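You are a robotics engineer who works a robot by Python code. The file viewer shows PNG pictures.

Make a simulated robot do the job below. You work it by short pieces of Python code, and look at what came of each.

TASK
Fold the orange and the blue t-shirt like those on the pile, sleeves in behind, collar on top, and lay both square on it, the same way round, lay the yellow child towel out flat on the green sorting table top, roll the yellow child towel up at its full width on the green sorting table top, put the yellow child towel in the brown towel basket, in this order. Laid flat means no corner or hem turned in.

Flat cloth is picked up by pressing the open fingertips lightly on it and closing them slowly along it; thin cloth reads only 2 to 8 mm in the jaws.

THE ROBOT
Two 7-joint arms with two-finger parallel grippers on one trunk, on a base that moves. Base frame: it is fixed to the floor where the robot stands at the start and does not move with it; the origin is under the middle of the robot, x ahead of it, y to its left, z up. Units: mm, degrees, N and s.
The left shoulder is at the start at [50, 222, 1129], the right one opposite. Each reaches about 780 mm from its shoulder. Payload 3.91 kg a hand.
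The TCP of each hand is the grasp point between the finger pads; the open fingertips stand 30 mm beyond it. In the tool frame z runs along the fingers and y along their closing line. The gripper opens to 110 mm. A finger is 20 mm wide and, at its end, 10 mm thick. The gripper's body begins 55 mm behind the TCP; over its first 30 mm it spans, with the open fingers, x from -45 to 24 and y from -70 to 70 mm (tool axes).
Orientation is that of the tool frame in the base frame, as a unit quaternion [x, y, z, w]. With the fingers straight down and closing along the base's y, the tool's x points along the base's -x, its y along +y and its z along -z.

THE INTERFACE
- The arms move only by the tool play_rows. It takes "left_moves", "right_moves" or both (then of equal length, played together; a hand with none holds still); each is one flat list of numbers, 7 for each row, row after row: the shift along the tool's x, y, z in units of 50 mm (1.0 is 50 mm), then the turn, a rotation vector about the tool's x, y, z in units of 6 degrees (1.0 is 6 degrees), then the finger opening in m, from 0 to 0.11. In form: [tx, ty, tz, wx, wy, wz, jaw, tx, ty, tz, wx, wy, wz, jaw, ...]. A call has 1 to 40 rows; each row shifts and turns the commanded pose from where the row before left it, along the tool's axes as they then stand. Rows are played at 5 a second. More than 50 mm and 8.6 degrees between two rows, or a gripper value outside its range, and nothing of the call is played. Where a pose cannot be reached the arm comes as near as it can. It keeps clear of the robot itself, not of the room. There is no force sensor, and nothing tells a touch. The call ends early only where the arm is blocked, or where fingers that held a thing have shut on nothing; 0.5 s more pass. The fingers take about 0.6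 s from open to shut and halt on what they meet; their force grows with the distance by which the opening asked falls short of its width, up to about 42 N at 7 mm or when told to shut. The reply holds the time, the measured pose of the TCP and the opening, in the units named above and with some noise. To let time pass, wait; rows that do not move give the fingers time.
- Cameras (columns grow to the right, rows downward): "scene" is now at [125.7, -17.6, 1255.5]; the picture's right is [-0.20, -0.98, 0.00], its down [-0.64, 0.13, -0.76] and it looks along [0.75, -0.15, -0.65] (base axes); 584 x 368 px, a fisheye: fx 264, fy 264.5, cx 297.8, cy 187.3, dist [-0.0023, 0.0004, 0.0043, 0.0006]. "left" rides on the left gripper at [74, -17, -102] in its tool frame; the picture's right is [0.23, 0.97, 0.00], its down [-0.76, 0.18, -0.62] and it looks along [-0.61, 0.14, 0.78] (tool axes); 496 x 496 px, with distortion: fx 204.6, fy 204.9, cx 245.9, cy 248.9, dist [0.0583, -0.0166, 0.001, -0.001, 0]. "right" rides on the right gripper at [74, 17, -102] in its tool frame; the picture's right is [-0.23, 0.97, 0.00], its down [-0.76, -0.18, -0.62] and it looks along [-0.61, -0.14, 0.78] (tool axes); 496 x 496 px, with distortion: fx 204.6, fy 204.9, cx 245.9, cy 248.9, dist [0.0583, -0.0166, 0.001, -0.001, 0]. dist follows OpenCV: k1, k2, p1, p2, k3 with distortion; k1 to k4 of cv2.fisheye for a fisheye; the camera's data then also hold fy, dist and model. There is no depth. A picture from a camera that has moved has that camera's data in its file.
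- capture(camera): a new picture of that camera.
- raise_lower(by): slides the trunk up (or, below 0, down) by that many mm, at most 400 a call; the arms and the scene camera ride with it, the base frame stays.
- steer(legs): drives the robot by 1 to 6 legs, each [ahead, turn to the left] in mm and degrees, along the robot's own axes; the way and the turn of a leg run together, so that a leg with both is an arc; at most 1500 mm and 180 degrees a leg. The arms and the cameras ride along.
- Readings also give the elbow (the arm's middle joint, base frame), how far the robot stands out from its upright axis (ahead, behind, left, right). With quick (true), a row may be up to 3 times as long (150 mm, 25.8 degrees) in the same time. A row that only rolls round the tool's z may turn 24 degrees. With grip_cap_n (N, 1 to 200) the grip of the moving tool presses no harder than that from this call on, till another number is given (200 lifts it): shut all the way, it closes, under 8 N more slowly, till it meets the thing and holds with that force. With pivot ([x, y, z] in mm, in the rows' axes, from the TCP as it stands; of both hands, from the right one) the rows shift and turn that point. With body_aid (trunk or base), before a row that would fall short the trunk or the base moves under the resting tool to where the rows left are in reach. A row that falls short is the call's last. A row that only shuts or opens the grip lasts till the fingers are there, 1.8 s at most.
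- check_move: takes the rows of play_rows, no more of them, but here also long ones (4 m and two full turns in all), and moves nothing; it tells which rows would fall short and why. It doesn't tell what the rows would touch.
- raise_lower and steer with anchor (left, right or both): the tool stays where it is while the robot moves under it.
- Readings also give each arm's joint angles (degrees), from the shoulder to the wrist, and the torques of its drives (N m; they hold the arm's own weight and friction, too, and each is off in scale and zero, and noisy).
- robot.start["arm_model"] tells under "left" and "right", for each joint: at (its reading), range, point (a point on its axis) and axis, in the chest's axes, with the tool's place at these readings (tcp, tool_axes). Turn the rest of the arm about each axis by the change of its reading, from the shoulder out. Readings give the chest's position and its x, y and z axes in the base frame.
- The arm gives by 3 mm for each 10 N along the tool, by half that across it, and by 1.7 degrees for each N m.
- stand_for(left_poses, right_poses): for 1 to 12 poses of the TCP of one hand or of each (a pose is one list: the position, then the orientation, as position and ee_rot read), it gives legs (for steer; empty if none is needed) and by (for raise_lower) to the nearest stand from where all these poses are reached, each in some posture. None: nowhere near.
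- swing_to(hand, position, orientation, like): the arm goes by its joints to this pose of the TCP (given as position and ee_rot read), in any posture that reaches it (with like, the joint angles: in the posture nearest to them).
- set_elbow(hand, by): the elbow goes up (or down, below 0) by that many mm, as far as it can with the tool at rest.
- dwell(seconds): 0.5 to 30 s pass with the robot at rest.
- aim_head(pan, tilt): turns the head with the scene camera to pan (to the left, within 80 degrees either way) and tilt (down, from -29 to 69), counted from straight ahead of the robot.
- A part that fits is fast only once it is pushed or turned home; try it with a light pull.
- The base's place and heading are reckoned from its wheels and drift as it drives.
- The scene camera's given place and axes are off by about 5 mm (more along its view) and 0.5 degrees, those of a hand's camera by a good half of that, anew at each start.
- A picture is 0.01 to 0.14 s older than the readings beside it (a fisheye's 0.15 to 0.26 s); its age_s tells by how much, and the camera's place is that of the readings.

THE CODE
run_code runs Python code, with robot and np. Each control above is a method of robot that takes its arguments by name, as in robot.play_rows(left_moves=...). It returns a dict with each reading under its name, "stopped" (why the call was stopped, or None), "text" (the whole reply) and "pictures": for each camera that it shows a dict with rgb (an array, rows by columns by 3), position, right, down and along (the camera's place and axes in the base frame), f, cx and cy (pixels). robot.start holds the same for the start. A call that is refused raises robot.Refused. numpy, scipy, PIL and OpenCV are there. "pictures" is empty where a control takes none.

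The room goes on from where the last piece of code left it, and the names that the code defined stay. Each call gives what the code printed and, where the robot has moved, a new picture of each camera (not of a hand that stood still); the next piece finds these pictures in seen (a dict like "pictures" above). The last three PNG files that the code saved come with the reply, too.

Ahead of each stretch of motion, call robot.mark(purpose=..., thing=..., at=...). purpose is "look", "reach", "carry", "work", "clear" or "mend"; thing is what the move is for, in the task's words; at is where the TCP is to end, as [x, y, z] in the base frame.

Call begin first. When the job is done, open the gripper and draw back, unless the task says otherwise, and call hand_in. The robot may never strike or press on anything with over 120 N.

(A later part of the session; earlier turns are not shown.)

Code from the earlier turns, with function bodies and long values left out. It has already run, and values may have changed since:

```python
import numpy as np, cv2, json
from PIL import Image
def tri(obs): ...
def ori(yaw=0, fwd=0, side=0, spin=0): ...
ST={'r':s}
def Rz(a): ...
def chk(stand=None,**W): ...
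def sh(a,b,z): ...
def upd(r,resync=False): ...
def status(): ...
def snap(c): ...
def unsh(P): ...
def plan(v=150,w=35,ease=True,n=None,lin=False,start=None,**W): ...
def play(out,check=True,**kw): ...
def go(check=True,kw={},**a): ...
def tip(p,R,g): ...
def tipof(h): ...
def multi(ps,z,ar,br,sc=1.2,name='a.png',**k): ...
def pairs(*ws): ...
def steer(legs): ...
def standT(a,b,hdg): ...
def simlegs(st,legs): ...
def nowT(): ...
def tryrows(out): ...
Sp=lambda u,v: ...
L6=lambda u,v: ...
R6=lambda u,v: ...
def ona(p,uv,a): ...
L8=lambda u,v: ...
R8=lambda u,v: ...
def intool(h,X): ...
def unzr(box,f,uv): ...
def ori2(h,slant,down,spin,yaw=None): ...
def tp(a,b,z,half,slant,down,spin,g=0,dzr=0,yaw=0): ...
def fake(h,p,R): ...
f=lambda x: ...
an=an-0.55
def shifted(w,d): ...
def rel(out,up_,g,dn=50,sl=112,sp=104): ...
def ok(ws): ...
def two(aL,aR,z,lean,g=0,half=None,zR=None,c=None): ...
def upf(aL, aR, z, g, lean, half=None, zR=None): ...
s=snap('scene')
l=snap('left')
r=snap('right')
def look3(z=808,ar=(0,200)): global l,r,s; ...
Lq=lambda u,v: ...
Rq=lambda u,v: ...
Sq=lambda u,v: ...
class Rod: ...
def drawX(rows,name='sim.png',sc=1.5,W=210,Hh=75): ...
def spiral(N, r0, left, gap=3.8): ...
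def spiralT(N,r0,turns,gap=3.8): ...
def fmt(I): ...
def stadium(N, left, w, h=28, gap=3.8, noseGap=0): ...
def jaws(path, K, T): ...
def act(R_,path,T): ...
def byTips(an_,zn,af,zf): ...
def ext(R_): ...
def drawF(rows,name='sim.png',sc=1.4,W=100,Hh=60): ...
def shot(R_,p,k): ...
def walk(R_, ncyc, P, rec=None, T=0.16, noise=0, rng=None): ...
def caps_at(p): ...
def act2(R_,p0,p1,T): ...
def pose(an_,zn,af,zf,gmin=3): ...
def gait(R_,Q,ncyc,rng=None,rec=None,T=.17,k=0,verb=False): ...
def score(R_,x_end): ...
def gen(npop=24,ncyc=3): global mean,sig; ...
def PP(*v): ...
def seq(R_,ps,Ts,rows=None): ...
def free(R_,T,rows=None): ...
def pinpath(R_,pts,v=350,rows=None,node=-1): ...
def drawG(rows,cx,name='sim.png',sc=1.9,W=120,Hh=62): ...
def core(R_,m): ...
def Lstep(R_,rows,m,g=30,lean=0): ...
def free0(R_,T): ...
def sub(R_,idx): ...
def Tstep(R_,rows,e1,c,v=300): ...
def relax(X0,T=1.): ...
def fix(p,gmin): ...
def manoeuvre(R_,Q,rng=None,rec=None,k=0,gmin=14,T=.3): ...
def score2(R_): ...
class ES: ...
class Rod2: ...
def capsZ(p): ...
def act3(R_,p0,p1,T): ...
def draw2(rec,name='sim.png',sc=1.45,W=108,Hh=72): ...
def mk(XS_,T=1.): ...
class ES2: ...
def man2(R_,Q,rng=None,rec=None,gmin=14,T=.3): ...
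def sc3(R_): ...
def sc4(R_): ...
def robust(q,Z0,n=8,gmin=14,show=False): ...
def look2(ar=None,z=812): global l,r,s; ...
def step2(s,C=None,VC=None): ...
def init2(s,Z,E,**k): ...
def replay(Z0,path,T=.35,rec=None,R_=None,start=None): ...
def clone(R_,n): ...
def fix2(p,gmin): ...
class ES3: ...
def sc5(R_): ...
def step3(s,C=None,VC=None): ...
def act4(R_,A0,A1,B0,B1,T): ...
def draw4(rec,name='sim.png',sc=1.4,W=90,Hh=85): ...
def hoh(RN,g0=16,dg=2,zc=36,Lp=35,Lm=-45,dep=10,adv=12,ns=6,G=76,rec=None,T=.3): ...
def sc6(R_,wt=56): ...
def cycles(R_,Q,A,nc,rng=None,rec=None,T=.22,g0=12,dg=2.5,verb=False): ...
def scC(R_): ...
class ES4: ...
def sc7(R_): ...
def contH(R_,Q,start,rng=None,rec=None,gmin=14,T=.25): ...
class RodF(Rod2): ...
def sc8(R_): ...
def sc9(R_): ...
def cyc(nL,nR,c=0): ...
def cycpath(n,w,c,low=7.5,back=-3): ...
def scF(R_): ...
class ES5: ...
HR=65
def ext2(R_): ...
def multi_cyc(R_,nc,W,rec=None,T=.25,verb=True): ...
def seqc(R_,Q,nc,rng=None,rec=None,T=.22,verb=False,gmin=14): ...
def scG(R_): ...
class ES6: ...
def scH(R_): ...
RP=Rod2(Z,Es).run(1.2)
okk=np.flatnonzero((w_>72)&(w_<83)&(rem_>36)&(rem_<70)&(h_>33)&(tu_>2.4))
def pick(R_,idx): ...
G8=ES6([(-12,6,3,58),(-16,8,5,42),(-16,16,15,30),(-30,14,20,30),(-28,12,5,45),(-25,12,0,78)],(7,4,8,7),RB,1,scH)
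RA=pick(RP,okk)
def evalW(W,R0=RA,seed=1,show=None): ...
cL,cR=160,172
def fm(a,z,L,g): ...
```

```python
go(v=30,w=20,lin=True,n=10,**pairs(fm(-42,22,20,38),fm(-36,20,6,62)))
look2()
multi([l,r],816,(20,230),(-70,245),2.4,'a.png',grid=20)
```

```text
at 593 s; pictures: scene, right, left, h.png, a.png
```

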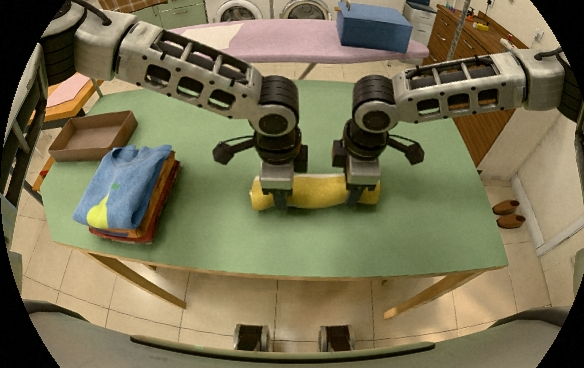

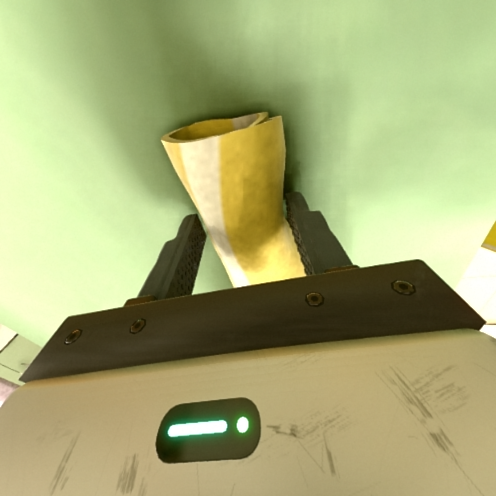

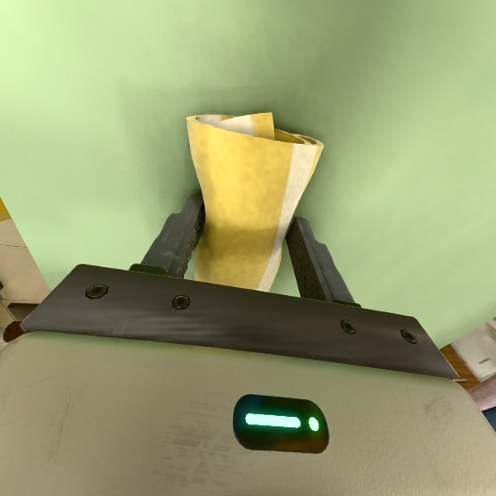

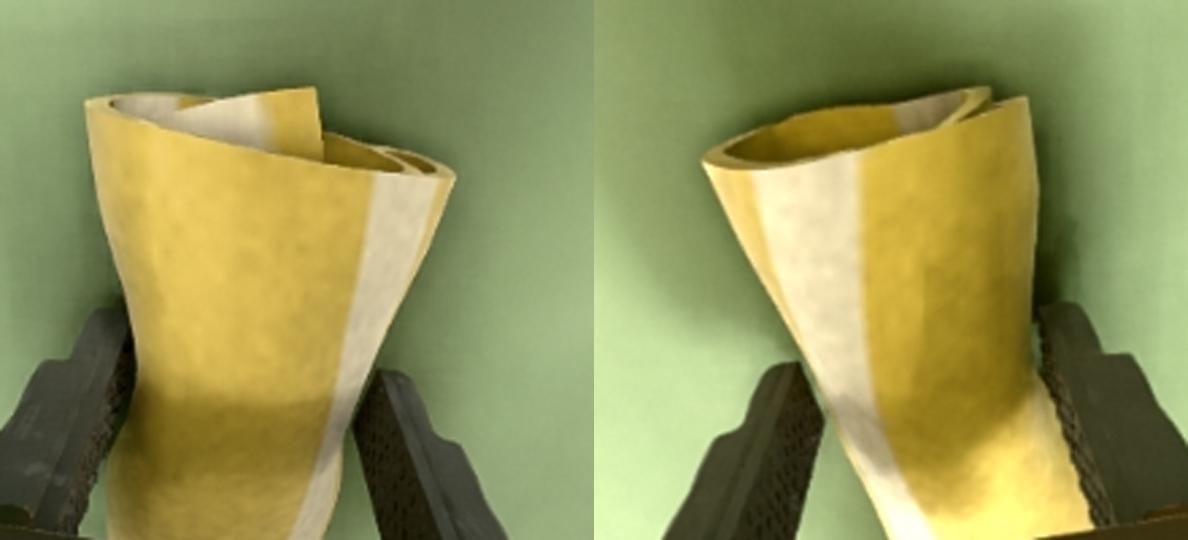

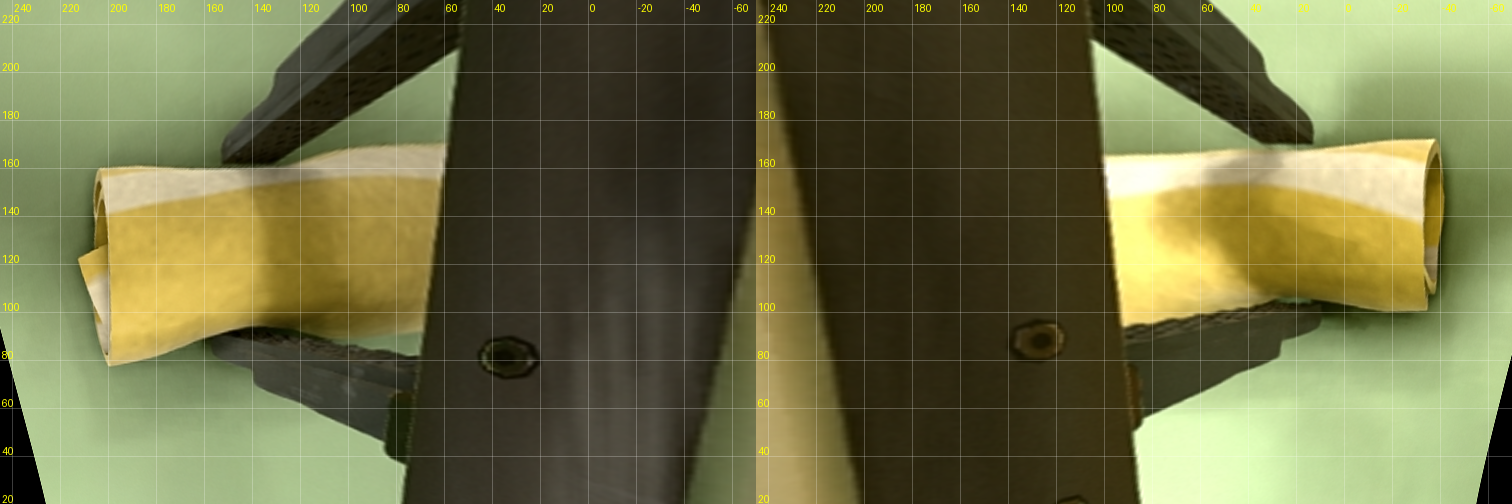

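```python
robot.mark(purpose='clear',thing='yellow child towel',at=[round(float(x)) for x in fm(-36,75,0,100)[0][0]])
go(v=60,w=20,n=10,**pairs(fm(-37,24,3,94),fm(-36,75,0,100)))
upd(robot.dwell(seconds=2))
look2()
multi([s,l,r],830,(50,210),(-70,245),1.9,'a.png',grid=20)
Image.fromarray(cv2.resize(s['rgb'][130:250,220:420],None,fx=5,fy=5,interpolation=cv2.INTER_CUBIC)).save('c.png')
```

```text
at 597 s; pictures: scene, right, left, h.png, a.png, c.png
```

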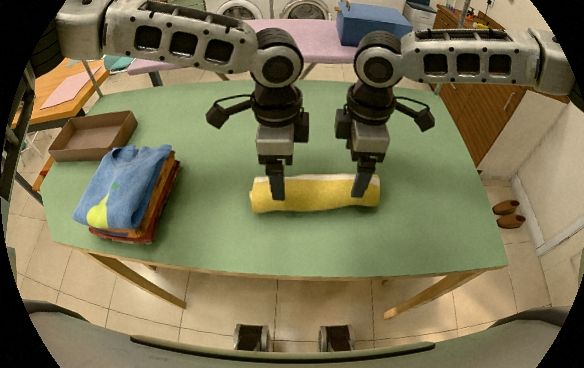

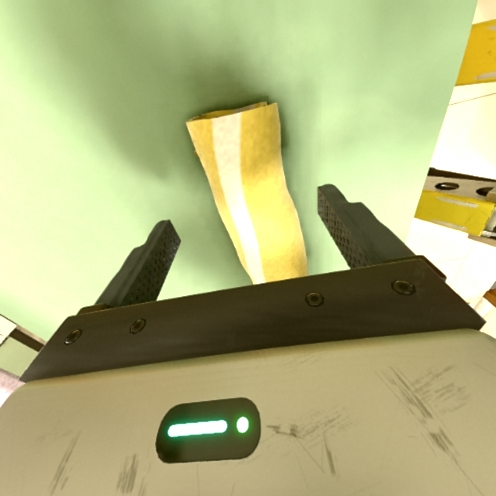

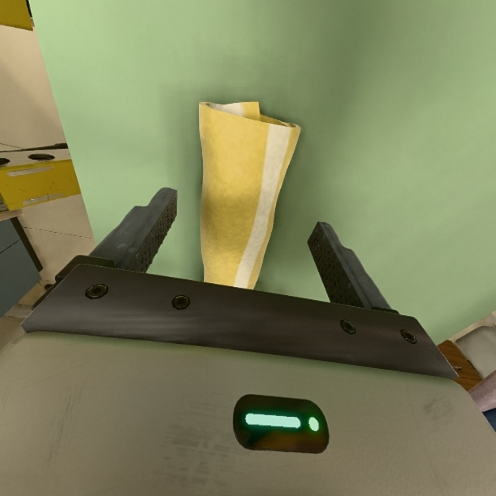

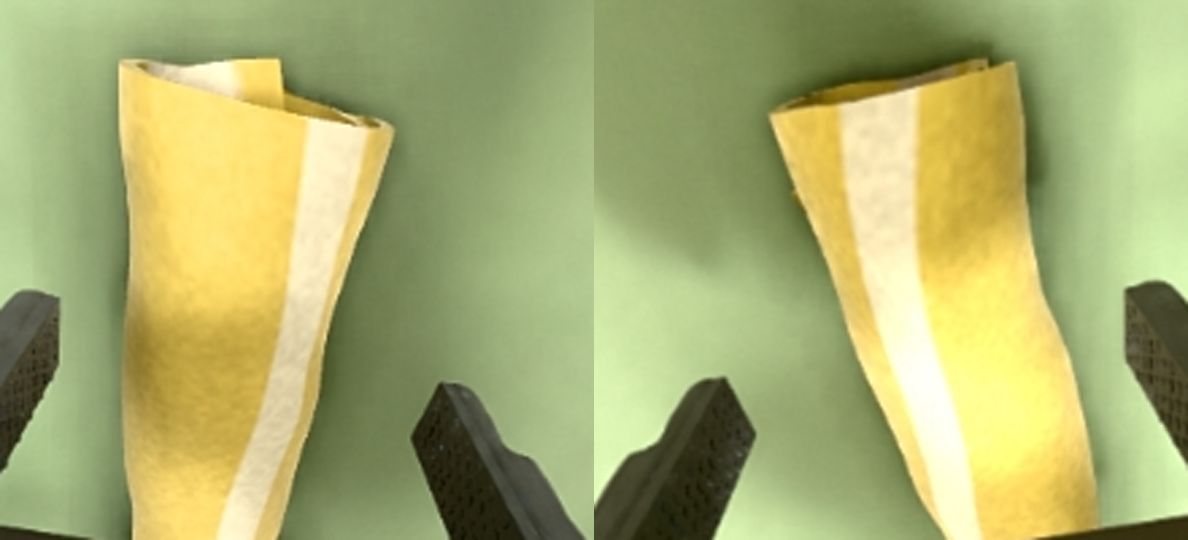

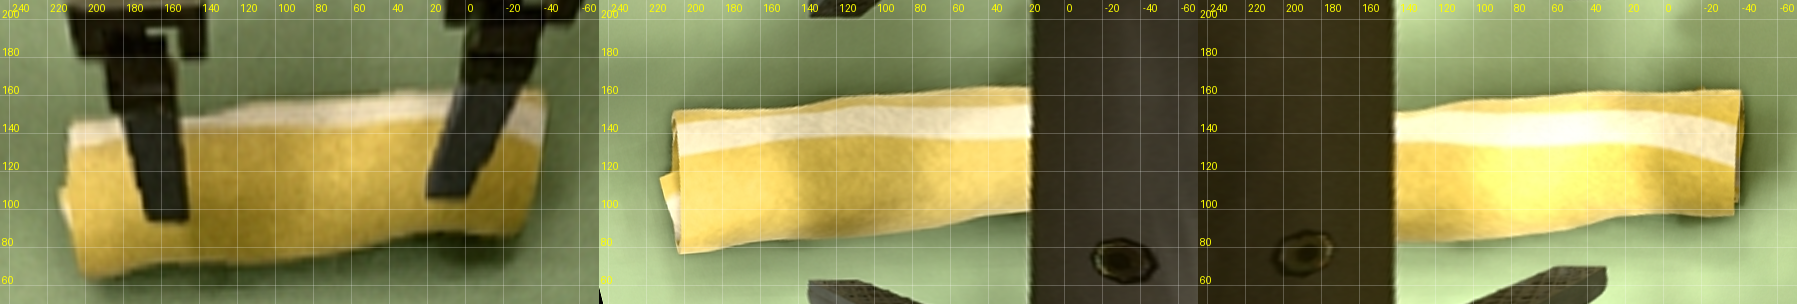

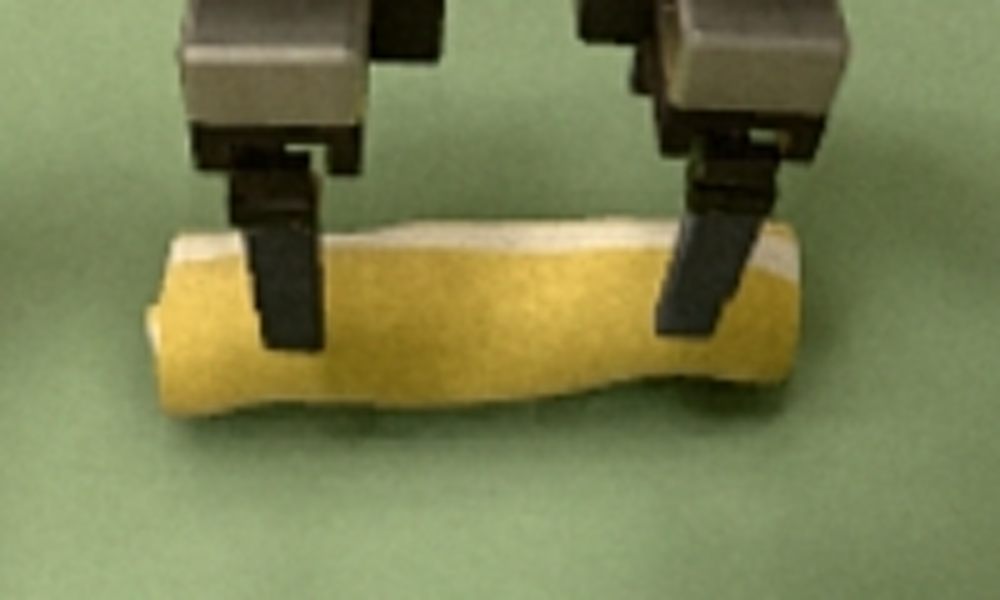

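```python
print(nowT())
multi([s],856,(150,420),(520,960),2,'a.png',grid=20)
```

```text
[-280.2  114.3    2.2]
at 597 s; pictures: a.png
```

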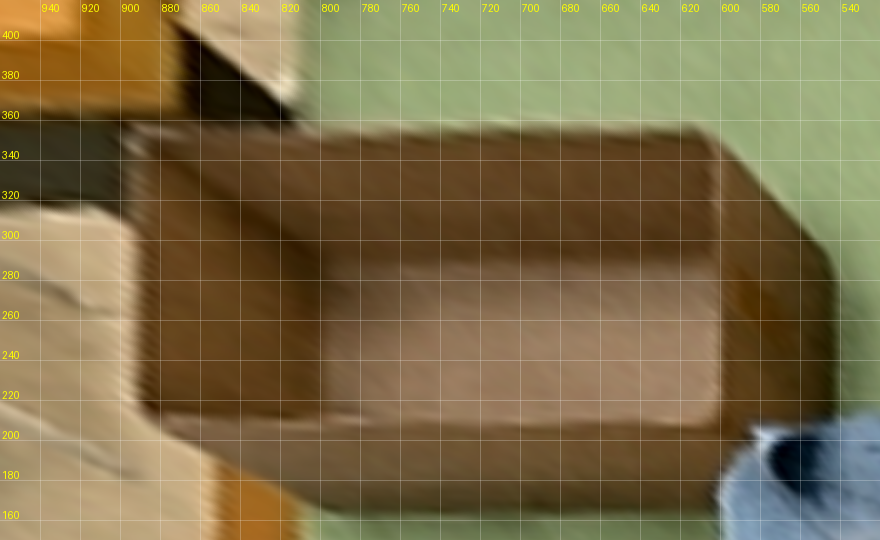

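```python
def bk(a,z,L,g,c=746): return two(a,a,z,L,g/1000,c=c)
WS=[bk(290,985,18,10),bk(300,880,18,10),bk(300,835,15,10),bk(278,828,30,10),bk(283,826,18,38),bk(286,824,8,62),bk(286,828,6,78),bk(280,900,6,78),bk(200,1000,15,100)]
for legs in ([[0,75],[250,0],[100,-58]],[[0,78],[230,0],[100,-60]],[[0,76],[270,0],[110,-66]],[[0,75],[230,0],[125,-75]]):
    st=simlegs(nowT(),legs);print(legs,st.round(0));
    h=np.radians(st[2]);print(' knees',[np.round(st[:2]+190*np.array([np.cos(h),np.sin(h)])+sg*165*np.array([-np.sin(h),np.cos(h)])) for sg in (1,-1)])
    print(' ',chk(standT(*st),**pairs(*WS))[:420])
```

```text
[[0, 75], [250, 0], [100, -58]] [-161.  430.   19.]
 knees [array([-36., 648.]), array([ 73., 337.])]
  every row is in reach
[[0, 78], [230, 0], [100, -60]] [-180.  414.   20.]
 knees [array([-59., 635.]), array([ 55., 325.])]
  every row is in reach
[[0, 76], [270, 0], [110, -66]] [-152.  453.   12.]
 knees [array([ -1., 654.]), array([ 69., 332.])]
  every row is in reach
[[0, 75], [230, 0], [125, -75]] [-140.  413.    2.]
 knees [array([ 43., 585.]), array([ 56., 256.])]
  right hand would fall short: row 1, 2, 3, 4, 5, 6, 7, 8, 9 (row 1: joint 2 at its end (1 is at the shoulder); short by 59.0 mm and 3.0 degrees; no clear posture reaches the last pose from here; with body_aid the robot looks for a place from which the rows are in reach)
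at 597 s; pictures: scene
```

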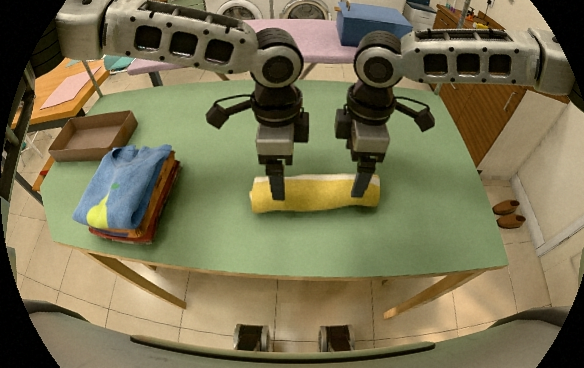

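```python
for st in ((-255,400,25),(-255,380,32),(-260,420,25),(-245,390,28),(-270,420,32),(-250,350,35)):
    st=np.array(st,float);h=np.radians(st[2])
    print(st,[np.round(st[:2]+190*np.array([np.cos(h),np.sin(h)])+sg*165*np.array([-np.sin(h),np.cos(h)])) for sg in (1,-1)],chk(standT(*st),**pairs(*WS))[:260])
print(ST['r']['text'][:1500])
```

```text
[-255.  400.   25.] [array([-153.,  630.]), array([-13., 331.])] left hand would fall short: row 7, 8 (row 7: the arm is stretched; short by 5.0 mm and 4.0 degrees; another posture of the arm reaches the last pose; with body_aid the robot looks for a place from which the rows are in reach)
right hand would fall short: row 6
[-255.  380.   32.] [array([-181.,  621.]), array([ -6., 341.])] left hand would fall short: row 1, 2, 3, 6, 7, 8 (row 1: the arm is stretched; short by 10.0 mm and 1.0 degrees; another posture of the arm reaches the last pose; with body_aid the robot looks for a place from which the rows are in reach)
[-260.  420.   25.] [array([-158.,  650.]), array([-18., 351.])] left hand would fall short: row 7, 8 (row 7: the arm is stretched; short by 5.0 mm and 3.0 degrees; another posture of the arm reaches the last pose; with body_aid the robot looks for a place from which the rows are in reach)
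[-245.  390.   28.] [array([-155.,  625.]), array([  0., 334.])] left hand would fall short: row 6, 7, 8 (row 6: the arm is stretched; short by 3.0 mm and 3.0 degrees; another posture of the arm reaches the last pose; with body_aid the robot looks for a place from which the rows are in reach)
right hand would fall short: ro
[-270.  420.   32.] [array([-196.,  661.]), array([-21., 381.])] left hand would fall short: row 1, 2, 3, 6, 7, 8, 9 (row 1: the arm is stretched; short by 12.0 mm and 1.0 degrees; another posture of the arm reaches the last pose; with body_aid the robot looks for a place from which the rows are in reach)
[-250.  350.   35.] [array([-189.,  594.]), array([  0., 324.])] left hand would fall short: row 1, 2, 3, 4, 5, 6, 7, 8, 9 (row 1: the arm is stretched; short by 35.0 mm and 4.0 degrees; another posture of the arm reaches the last pose; with body_aid the robot looks for a place from which the rows are in reach)
right hand w
time: 596.9
left_position: [496.3, -141.8, 905.9]
left_ee_rot: [0.746, 0.666, 0.0, 0.002]
left_finger_gap: 98.2
left_joint angles: [109.5, 13.0, -119.0, 99.5, 106.3, -63.8, -14.3]
left_joint torques: [12.45, 1.34, 6.4, -1.83, -0.03, -0.08, 0.0]
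left_elbow: [440.0, 114.0, 1217.0]
right_position: [493.3, -272.5, 905.9]
right_ee_rot: [-0.667, 0.745, -0.002, 0.0]
right_finger_gap: 100.8
right_joint angles: [107.1, 30.6, -117.1, 107.2, 99.2, -68.7, -16.4]
right_joint torques: [11.33, -0.41, 5.57, -0.87, -0.03, -0.06, -0.01]
right_elbow: [370.0, -513.0, 1198.0]
trunk travel left (down, up): [-371.0, 112.0]
robot x, y, heading: [89.6, -133.8, -4.1]
stands out: [480.0, 290.0, 330.0, 430.0]
chest position: [90.8, -132.8, 1128.6]
chest axes: [[0.9974, -0.0727, 0.0], [0.0727, 0.9974, 0.0], [0.0, 0.0, 1.0]]
head pan, tilt: [0.0, 53.9]
at 597 s; pictures: scene
```

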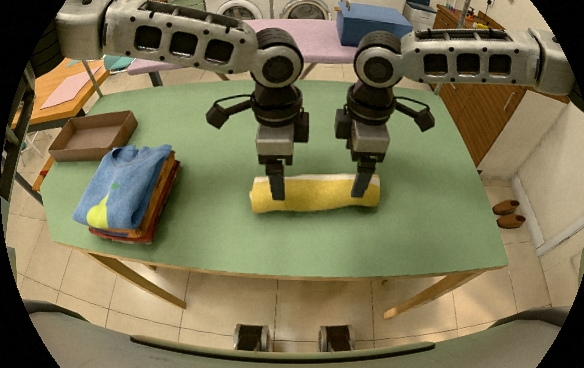

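```python
WS=[bk(285,985,22,10),bk(300,880,22,10),bk(303,835,20,10),bk(278,828,32,10),bk(283,826,24,38),bk(287,825,15,62),bk(287,828,14,78),bk(270,900,14,78),bk(200,1000,20,100)]
for st in ((-255,400,25),(-250,410,24),(-260,420,22),(-245,410,22),(-265,430,24),(-240,400,22),(-250,425,18),(-270,400,26)):
    st=np.array(st,float);h=np.radians(st[2])
    print(st,[np.round(st[:2]+190*np.array([np.cos(h),np.sin(h)])+sg*165*np.array([-np.sin(h),np.cos(h)])) for sg in (1,-1)],chk(standT(*st),**pairs(*WS))[:130])
```

```text
[-255.  400.   25.] [array([-153.,  630.]), array([-13., 331.])] every row is in reach
[-250.  410.   24.] [array([-144.,  638.]), array([ -9., 337.])] every row is in reach
[-260.  420.   22.] [array([-146.,  644.]), array([-22., 338.])] every row is in reach
[-245.  410.   22.] [array([-131.,  634.]), array([ -7., 328.])] every row is in reach
[-265.  430.   24.] [array([-159.,  658.]), array([-24., 357.])] every row is in reach
[-240.  400.   22.] [array([-126.,  624.]), array([ -2., 318.])] every row is in reach
[-250.  425.   18.] [array([-120.,  641.]), array([-18., 327.])] every row is in reach
[-270.  400.   26.] [array([-172.,  632.]), array([-27., 335.])] left hand would fall short: row 7 (row 7: the arm is stretched; short by 4.0 mm and 1.0 degrees; another posture of the arm reache
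at 597 s; pictures: scene
```

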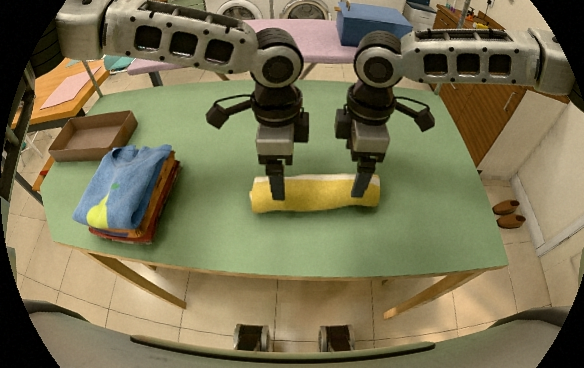

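```python
cL,cR=119,131
robot.mark(purpose='reach',thing='yellow child towel',at=[round(float(x)) for x in fm(-6,15,5,10)[0][0]])
go(v=70,w=25,**pairs(fm(0,45,-2,96),fm(0,13,-5,90)))
go(v=35,w=22,lin=True,n=11,**pairs(fm(8,17,-11,54),fm(-12,8,5,41)))
go(v=30,w=20,n=6,**pairs(fm(-6,14,5,9)))
status()
w=fm(-15,70,15,9)
robot.mark(purpose='carry',thing='yellow child towel',at=[round(float(x)) for x in bk(287,825,15,9)[0][0]])
go(v=60,w=20,**pairs(w))
look2()
Image.fromarray(cv2.resize(s['rgb'][110:270,200:440],None,fx=4.5,fy=4.5,interpolation=cv2.INTER_CUBIC)).save('c.png')
```

```text
left [482.4, -140.9, 845.2] cmd [ 482.9 -140.6  843.9] gap 17.0 q [105.8, 9.7, -126.1, 103.9, 93.1, -54.0, -2.3] elb [447.0, 98.0, 1199.0] tq [12.68, 1.17, 5.37, -0.97, -0.12, -0.63, 0.04]
right [479.8, -271.0, 844.9] cmd [ 480.5 -271.1  843.9] gap 15.6 q [102.7, 28.9, -124.1, 111.4, 85.2, -59.2, -6.3] elb [379.0, -506.0, 1177.0] tq [11.38, 0.62, 4.82, -1.09, -0.18, -0.53, 0.08]
t 603.7 base [89.6, -133.8, -4.1] chest [90.7, -132.8, 1129.0] head [0.0, 53.9]
at 605 s; pictures: scene, right, left, h.png, c.png
```

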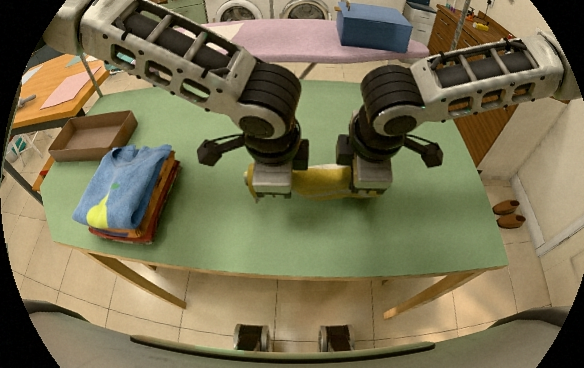

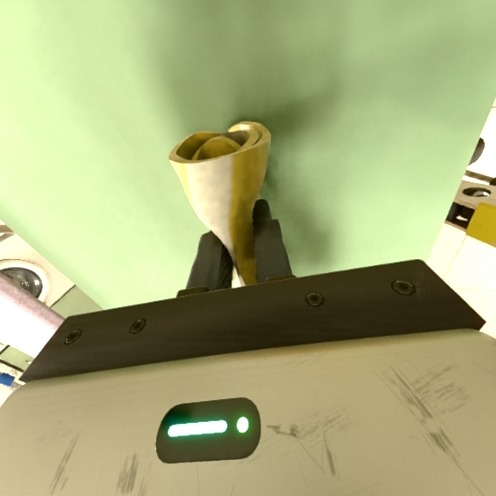

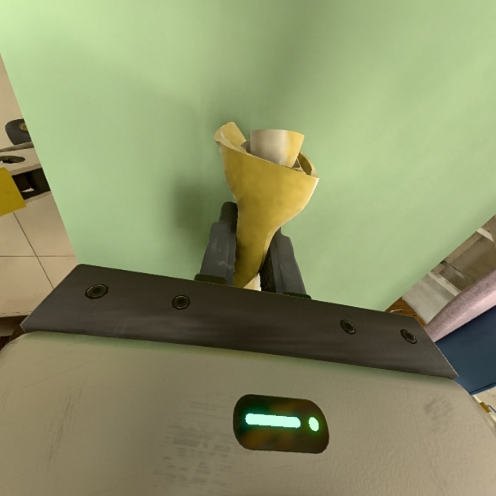

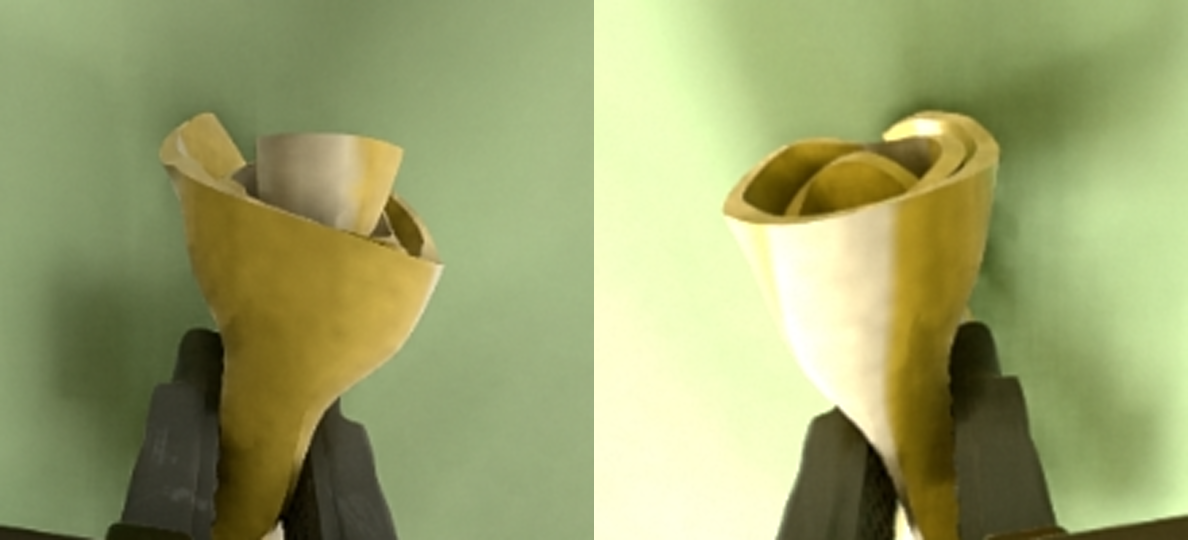

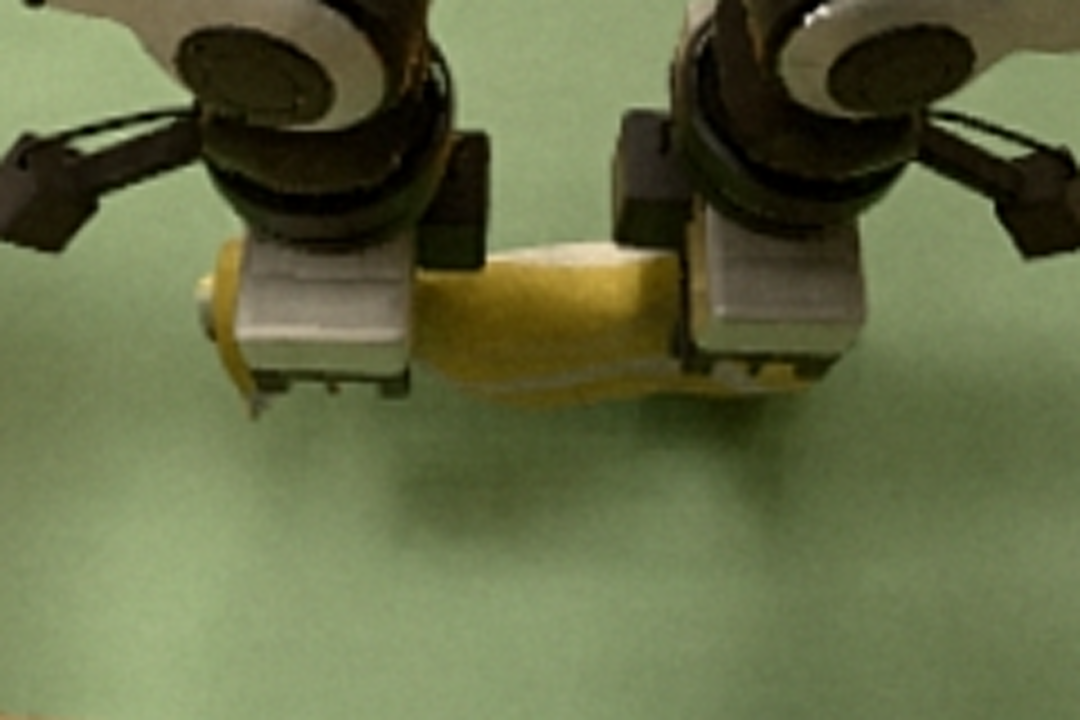

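```python
from scipy.optimize import fsolve
st0=nowT();tgt=np.array([-257,412,23.])
def res(x): return simlegs(st0,[[0,x[0]],[x[1],0],[50,tgt[2]-st0[2]-x[0]]])[:2]-tgt[:2]
x=fsolve(res,[85,250]);legs=[[0,round(x[0],1)],[round(x[1]),0],[50,round(tgt[2]-st0[2]-x[0],1)]];print(legs,simlegs(st0,legs))
go(v=110,w=25,**pairs(two(135,135,1005,24,.009)))
status()
print(ST['r']['stands out'])
```

```text
[[0, np.float64(88.4)], [258, 0], [50, np.float64(-67.6)]] [-257.2  411.7   23.1]
left [494.9, -142.0, 1033.6] cmd [ 495.2 -141.9 1032.4] gap 16.8 q [130.5, 16.3, -114.5, 114.7, 97.2, -64.8, 1.4] elb [388.0, 135.0, 1312.0] tq [10.78, 2.49, 5.16, -3.38, -0.46, -0.33, 0.03]
right [479.8, -270.8, 1032.9] cmd [ 480.9 -271.1 1032.4] gap 14.9 q [127.7, 35.1, -113.1, 125.1, 91.0, -72.2, -0.5] elb [319.0, -529.0, 1278.0] tq [9.76, -0.19, 4.65, -2.72, -0.76, -0.21, 0.05]
t 607.5 base [89.6, -133.8, -4.1] chest [90.9, -132.9, 1129.2] head [0.0, 53.9]
[430.0, 290.0, 350.0, 450.0]
at 607 s; pictures: scene, right, left
```

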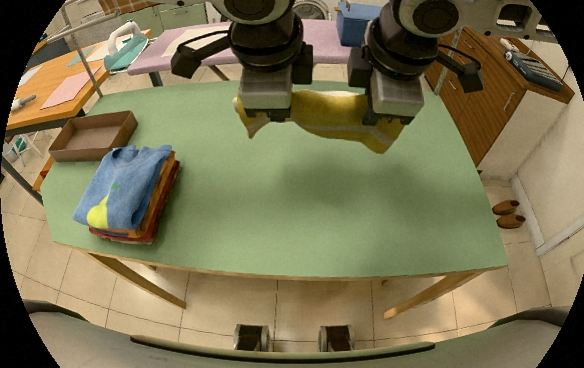

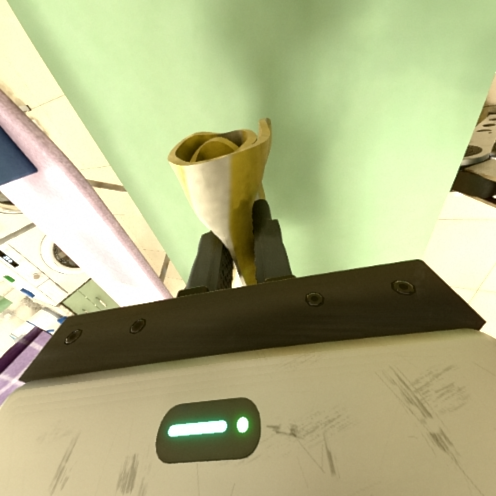

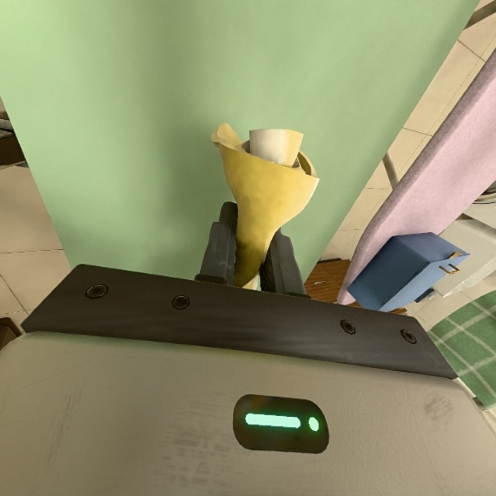

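```python
s=snap('scene');l=snap('left');r=snap('right')
Image.fromarray(np.hstack([cv2.resize(s['rgb'][70:170,220:420],None,fx=4,fy=4,interpolation=cv2.INTER_CUBIC),cv2.resize(r['rgb'][100:200,200:300],None,fx=4,fy=4,interpolation=cv2.INTER_CUBIC),cv2.resize(l['rgb'][100:200,190:290],None,fx=4,fy=4,interpolation=cv2.INTER_CUBIC)])).save('b.png')
for o in ([(s,(383,153)),(r,(266,118))],[(s,(250,138)),(l,(230,124))]):
    try:
        t=tri(*o) 
    except Exception as e:
        t=tri(o)
    print(t, unsh(t[0] if isinstance(t,tuple) else t))
```

```text
(array([ 489.2, -316.7,  920.9]), [1.1, 1.1]) [136.1 -24.4 920.9]
(array([507.3, -95.9, 953.2]), [2.4, 2.4]) [129.7 197.1 953.2]
at 608 s; pictures: b.png
```

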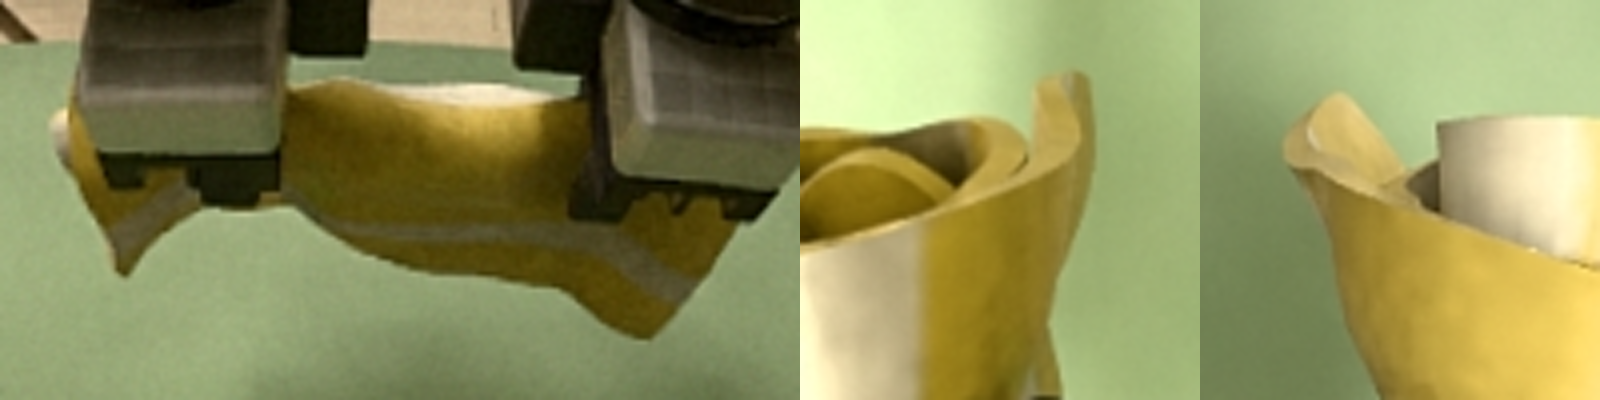

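```python
go(v=110,w=25,**pairs(two(150,150,1055,32,.009)))
legs=[[0,88.4],[258,0],[50,-67.6]]
steer(legs)
print(nowT());status()
```

```text
['robot x, y, heading: [139.4, 169.6, 17.4]']
[-267.6  419.3   23.8]
left [527.8, 309.2, 1081.6] cmd [ 527.8  309.2 1081.6] gap 15.6 q [136.2, 16.8, -112.7, 114.6, 95.3, -66.7, 2.9] elb [297.0, 522.0, 1333.0] tq [10.15, 2.54, 5.21, -3.59, -0.47, -0.26, -0.35]
right [561.0, 184.0, 1081.7] cmd [ 561.   184.  1081.7] gap 14.6 q [133.3, 35.7, -110.8, 125.0, 89.5, -74.4, -0.6] elb [477.0, -125.0, 1297.0] tq [8.88, -0.85, 4.9, -3.5, -0.42, -0.31, 0.27]
t 617.8 base [139.4, 169.6, 17.4] chest [137.0, 168.9, 1128.9] head [0.0, 53.9]
at 618 s; pictures: scene, right, left
```

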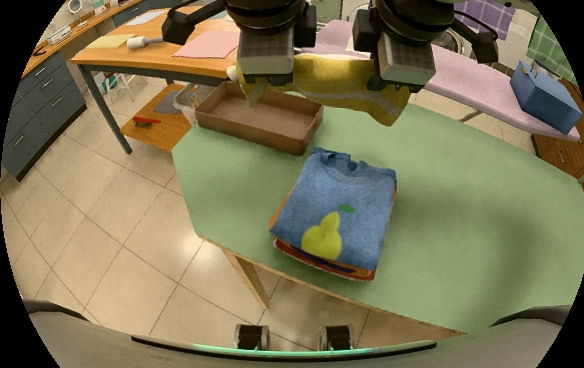

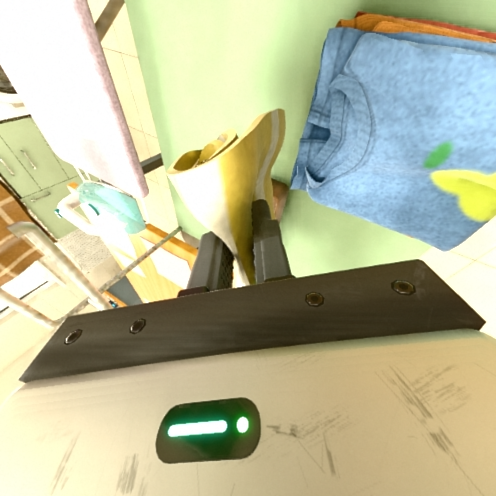

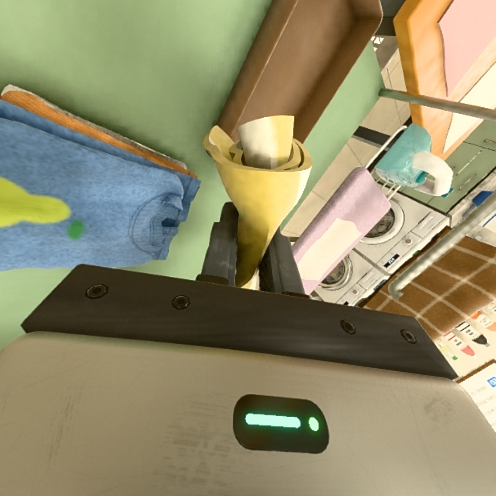

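```python
s=snap('scene');l=snap('left');r=snap('right')
multi([s,l],856,(150,420),(520,960),1.7,'a.png',grid=20)
Image.fromarray(np.hstack([cv2.resize(s['rgb'][40:170,180:430],None,fx=3.6,fy=3.6,interpolation=cv2.INTER_CUBIC),cv2.resize(r['rgb'][95:225,160:300],None,fx=3.6,fy=3.6,interpolation=cv2.INTER_CUBIC)])).save('b.png')
multi([s],800,(-120,620),(100,1000),1.0,'c.png',grid=50)
print(unsh(tipof('left')),unsh(tipof('right')))
```

```text
[ 120.   607.8 1056.1] [ 166.9  487.  1056.2]
at 618 s; pictures: a.png, b.png, c.png
```

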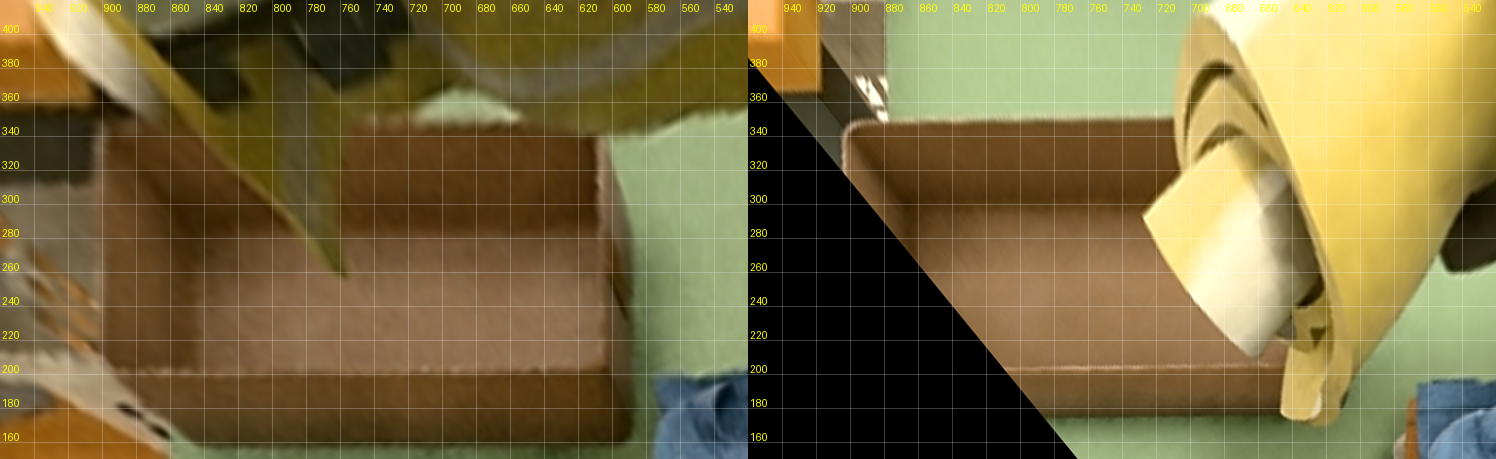

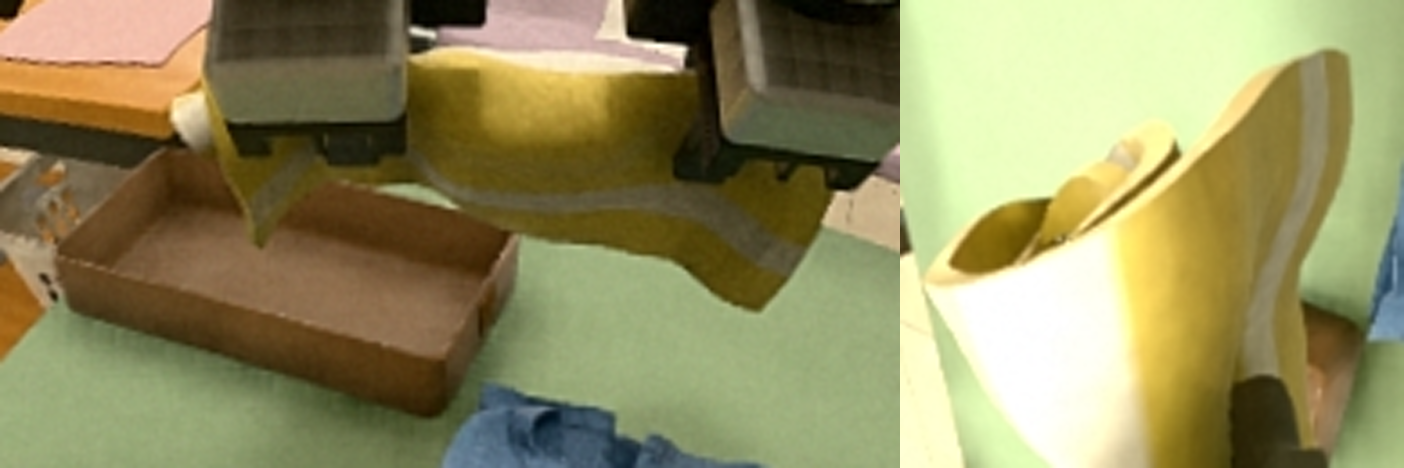

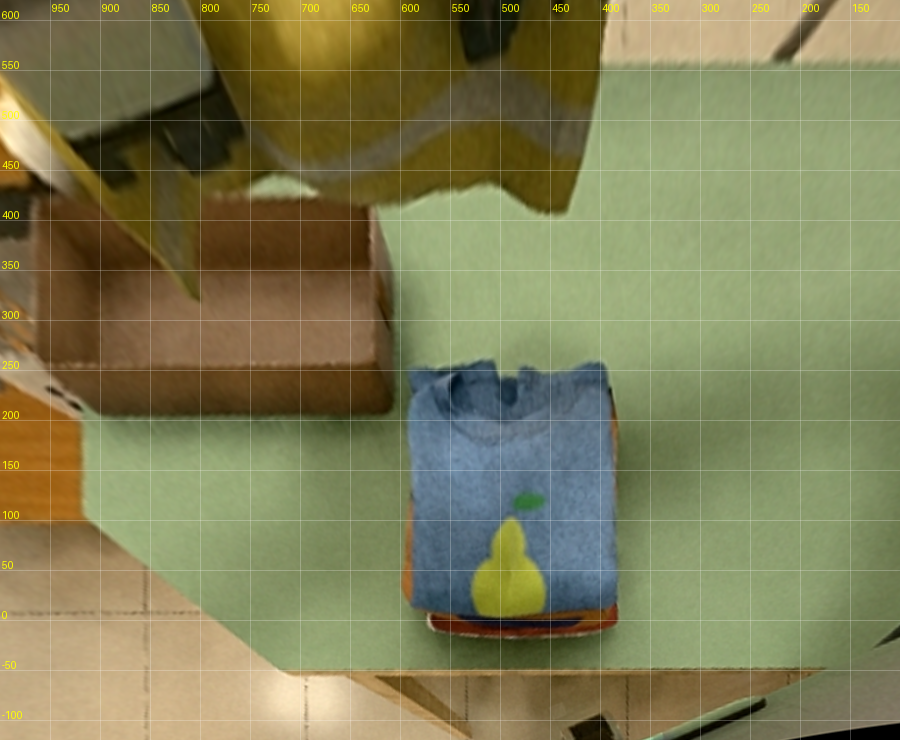

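```python
def bk(a,z,L,g,c=757): return two(a,a,z,L,g/1000,c=c)
def mid(u,z):
    w1=bk(300,z,32,9);out=[]
    c0=(tipof('left')+tipof('right'))/2;c1=sh(300,757,z);c=c0+(c1-c0)*u;c[2]=z
    yaw=an+(nowT()[2]-2.2)*(1-u);e=Rz(yaw)@np.array([0,HR,0.])
    return tip(c+e,ori(yaw,32,0,-90),.009),tip(c-e,ori(yaw,32,0,90),.009)
P=plan(v=110,w=25,**pairs(mid(.35,1056),mid(.7,1046),bk(305,1005,32,9),bk(318,960,32,9)))
print(tryrows(P))
print(chk(None,**pairs(bk(305,1005,32,9),bk(318,960,32,9),bk(325,900,32,9),bk(300,860,33,9),bk(270,827,34,9),bk(275,825,24,38),bk(280,824,15,62),bk(280,827,14,78),bk(262,900,14,78))))
```

```text
every row is in reach
every row is in reach
at 618 s; pictures: scene
```

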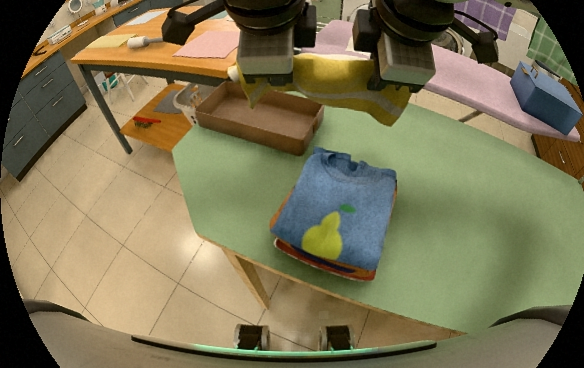

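```python
robot.mark(purpose='carry',thing='yellow child towel',at=[round(float(x)) for x in bk(275,826,32,9)[0][0]])
play(P)
s=snap('scene');l=snap('left');r=snap('right');status()
multi([l,r],853,(150,420),(560,950),1.9,'a.png',grid=20)
Image.fromarray(cv2.resize(s['rgb'][20:180,150:400],None,fx=4.5,fy=4.5,interpolation=cv2.INTER_CUBIC)).save('b.png')
```

```text
left [747.9, 505.9, 985.3] cmd [747.8 506.1 985.4] gap 15.6 q [100.4, 20.5, -109.7, 52.9, 103.4, -51.6, -82.0] elb [364.0, 561.0, 1173.0] tq [16.08, 0.2, 6.07, -3.0, -0.31, 0.38, -0.39]
right [733.4, 376.5, 985.4] cmd [733.4 376.9 985.4] gap 14.6 q [101.2, -13.3, -115.0, 38.7, 87.0, -73.1, -12.5] elb [494.0, 136.0, 1176.0] tq [14.21, 1.69, 3.07, -3.58, -0.51, -0.23, 0.26]
t 621.9 base [139.4, 169.6, 17.4] chest [137.1, 168.6, 1128.7] head [0.0, 53.9]
at 622 s; pictures: scene, right, left, a.png, b.png
```

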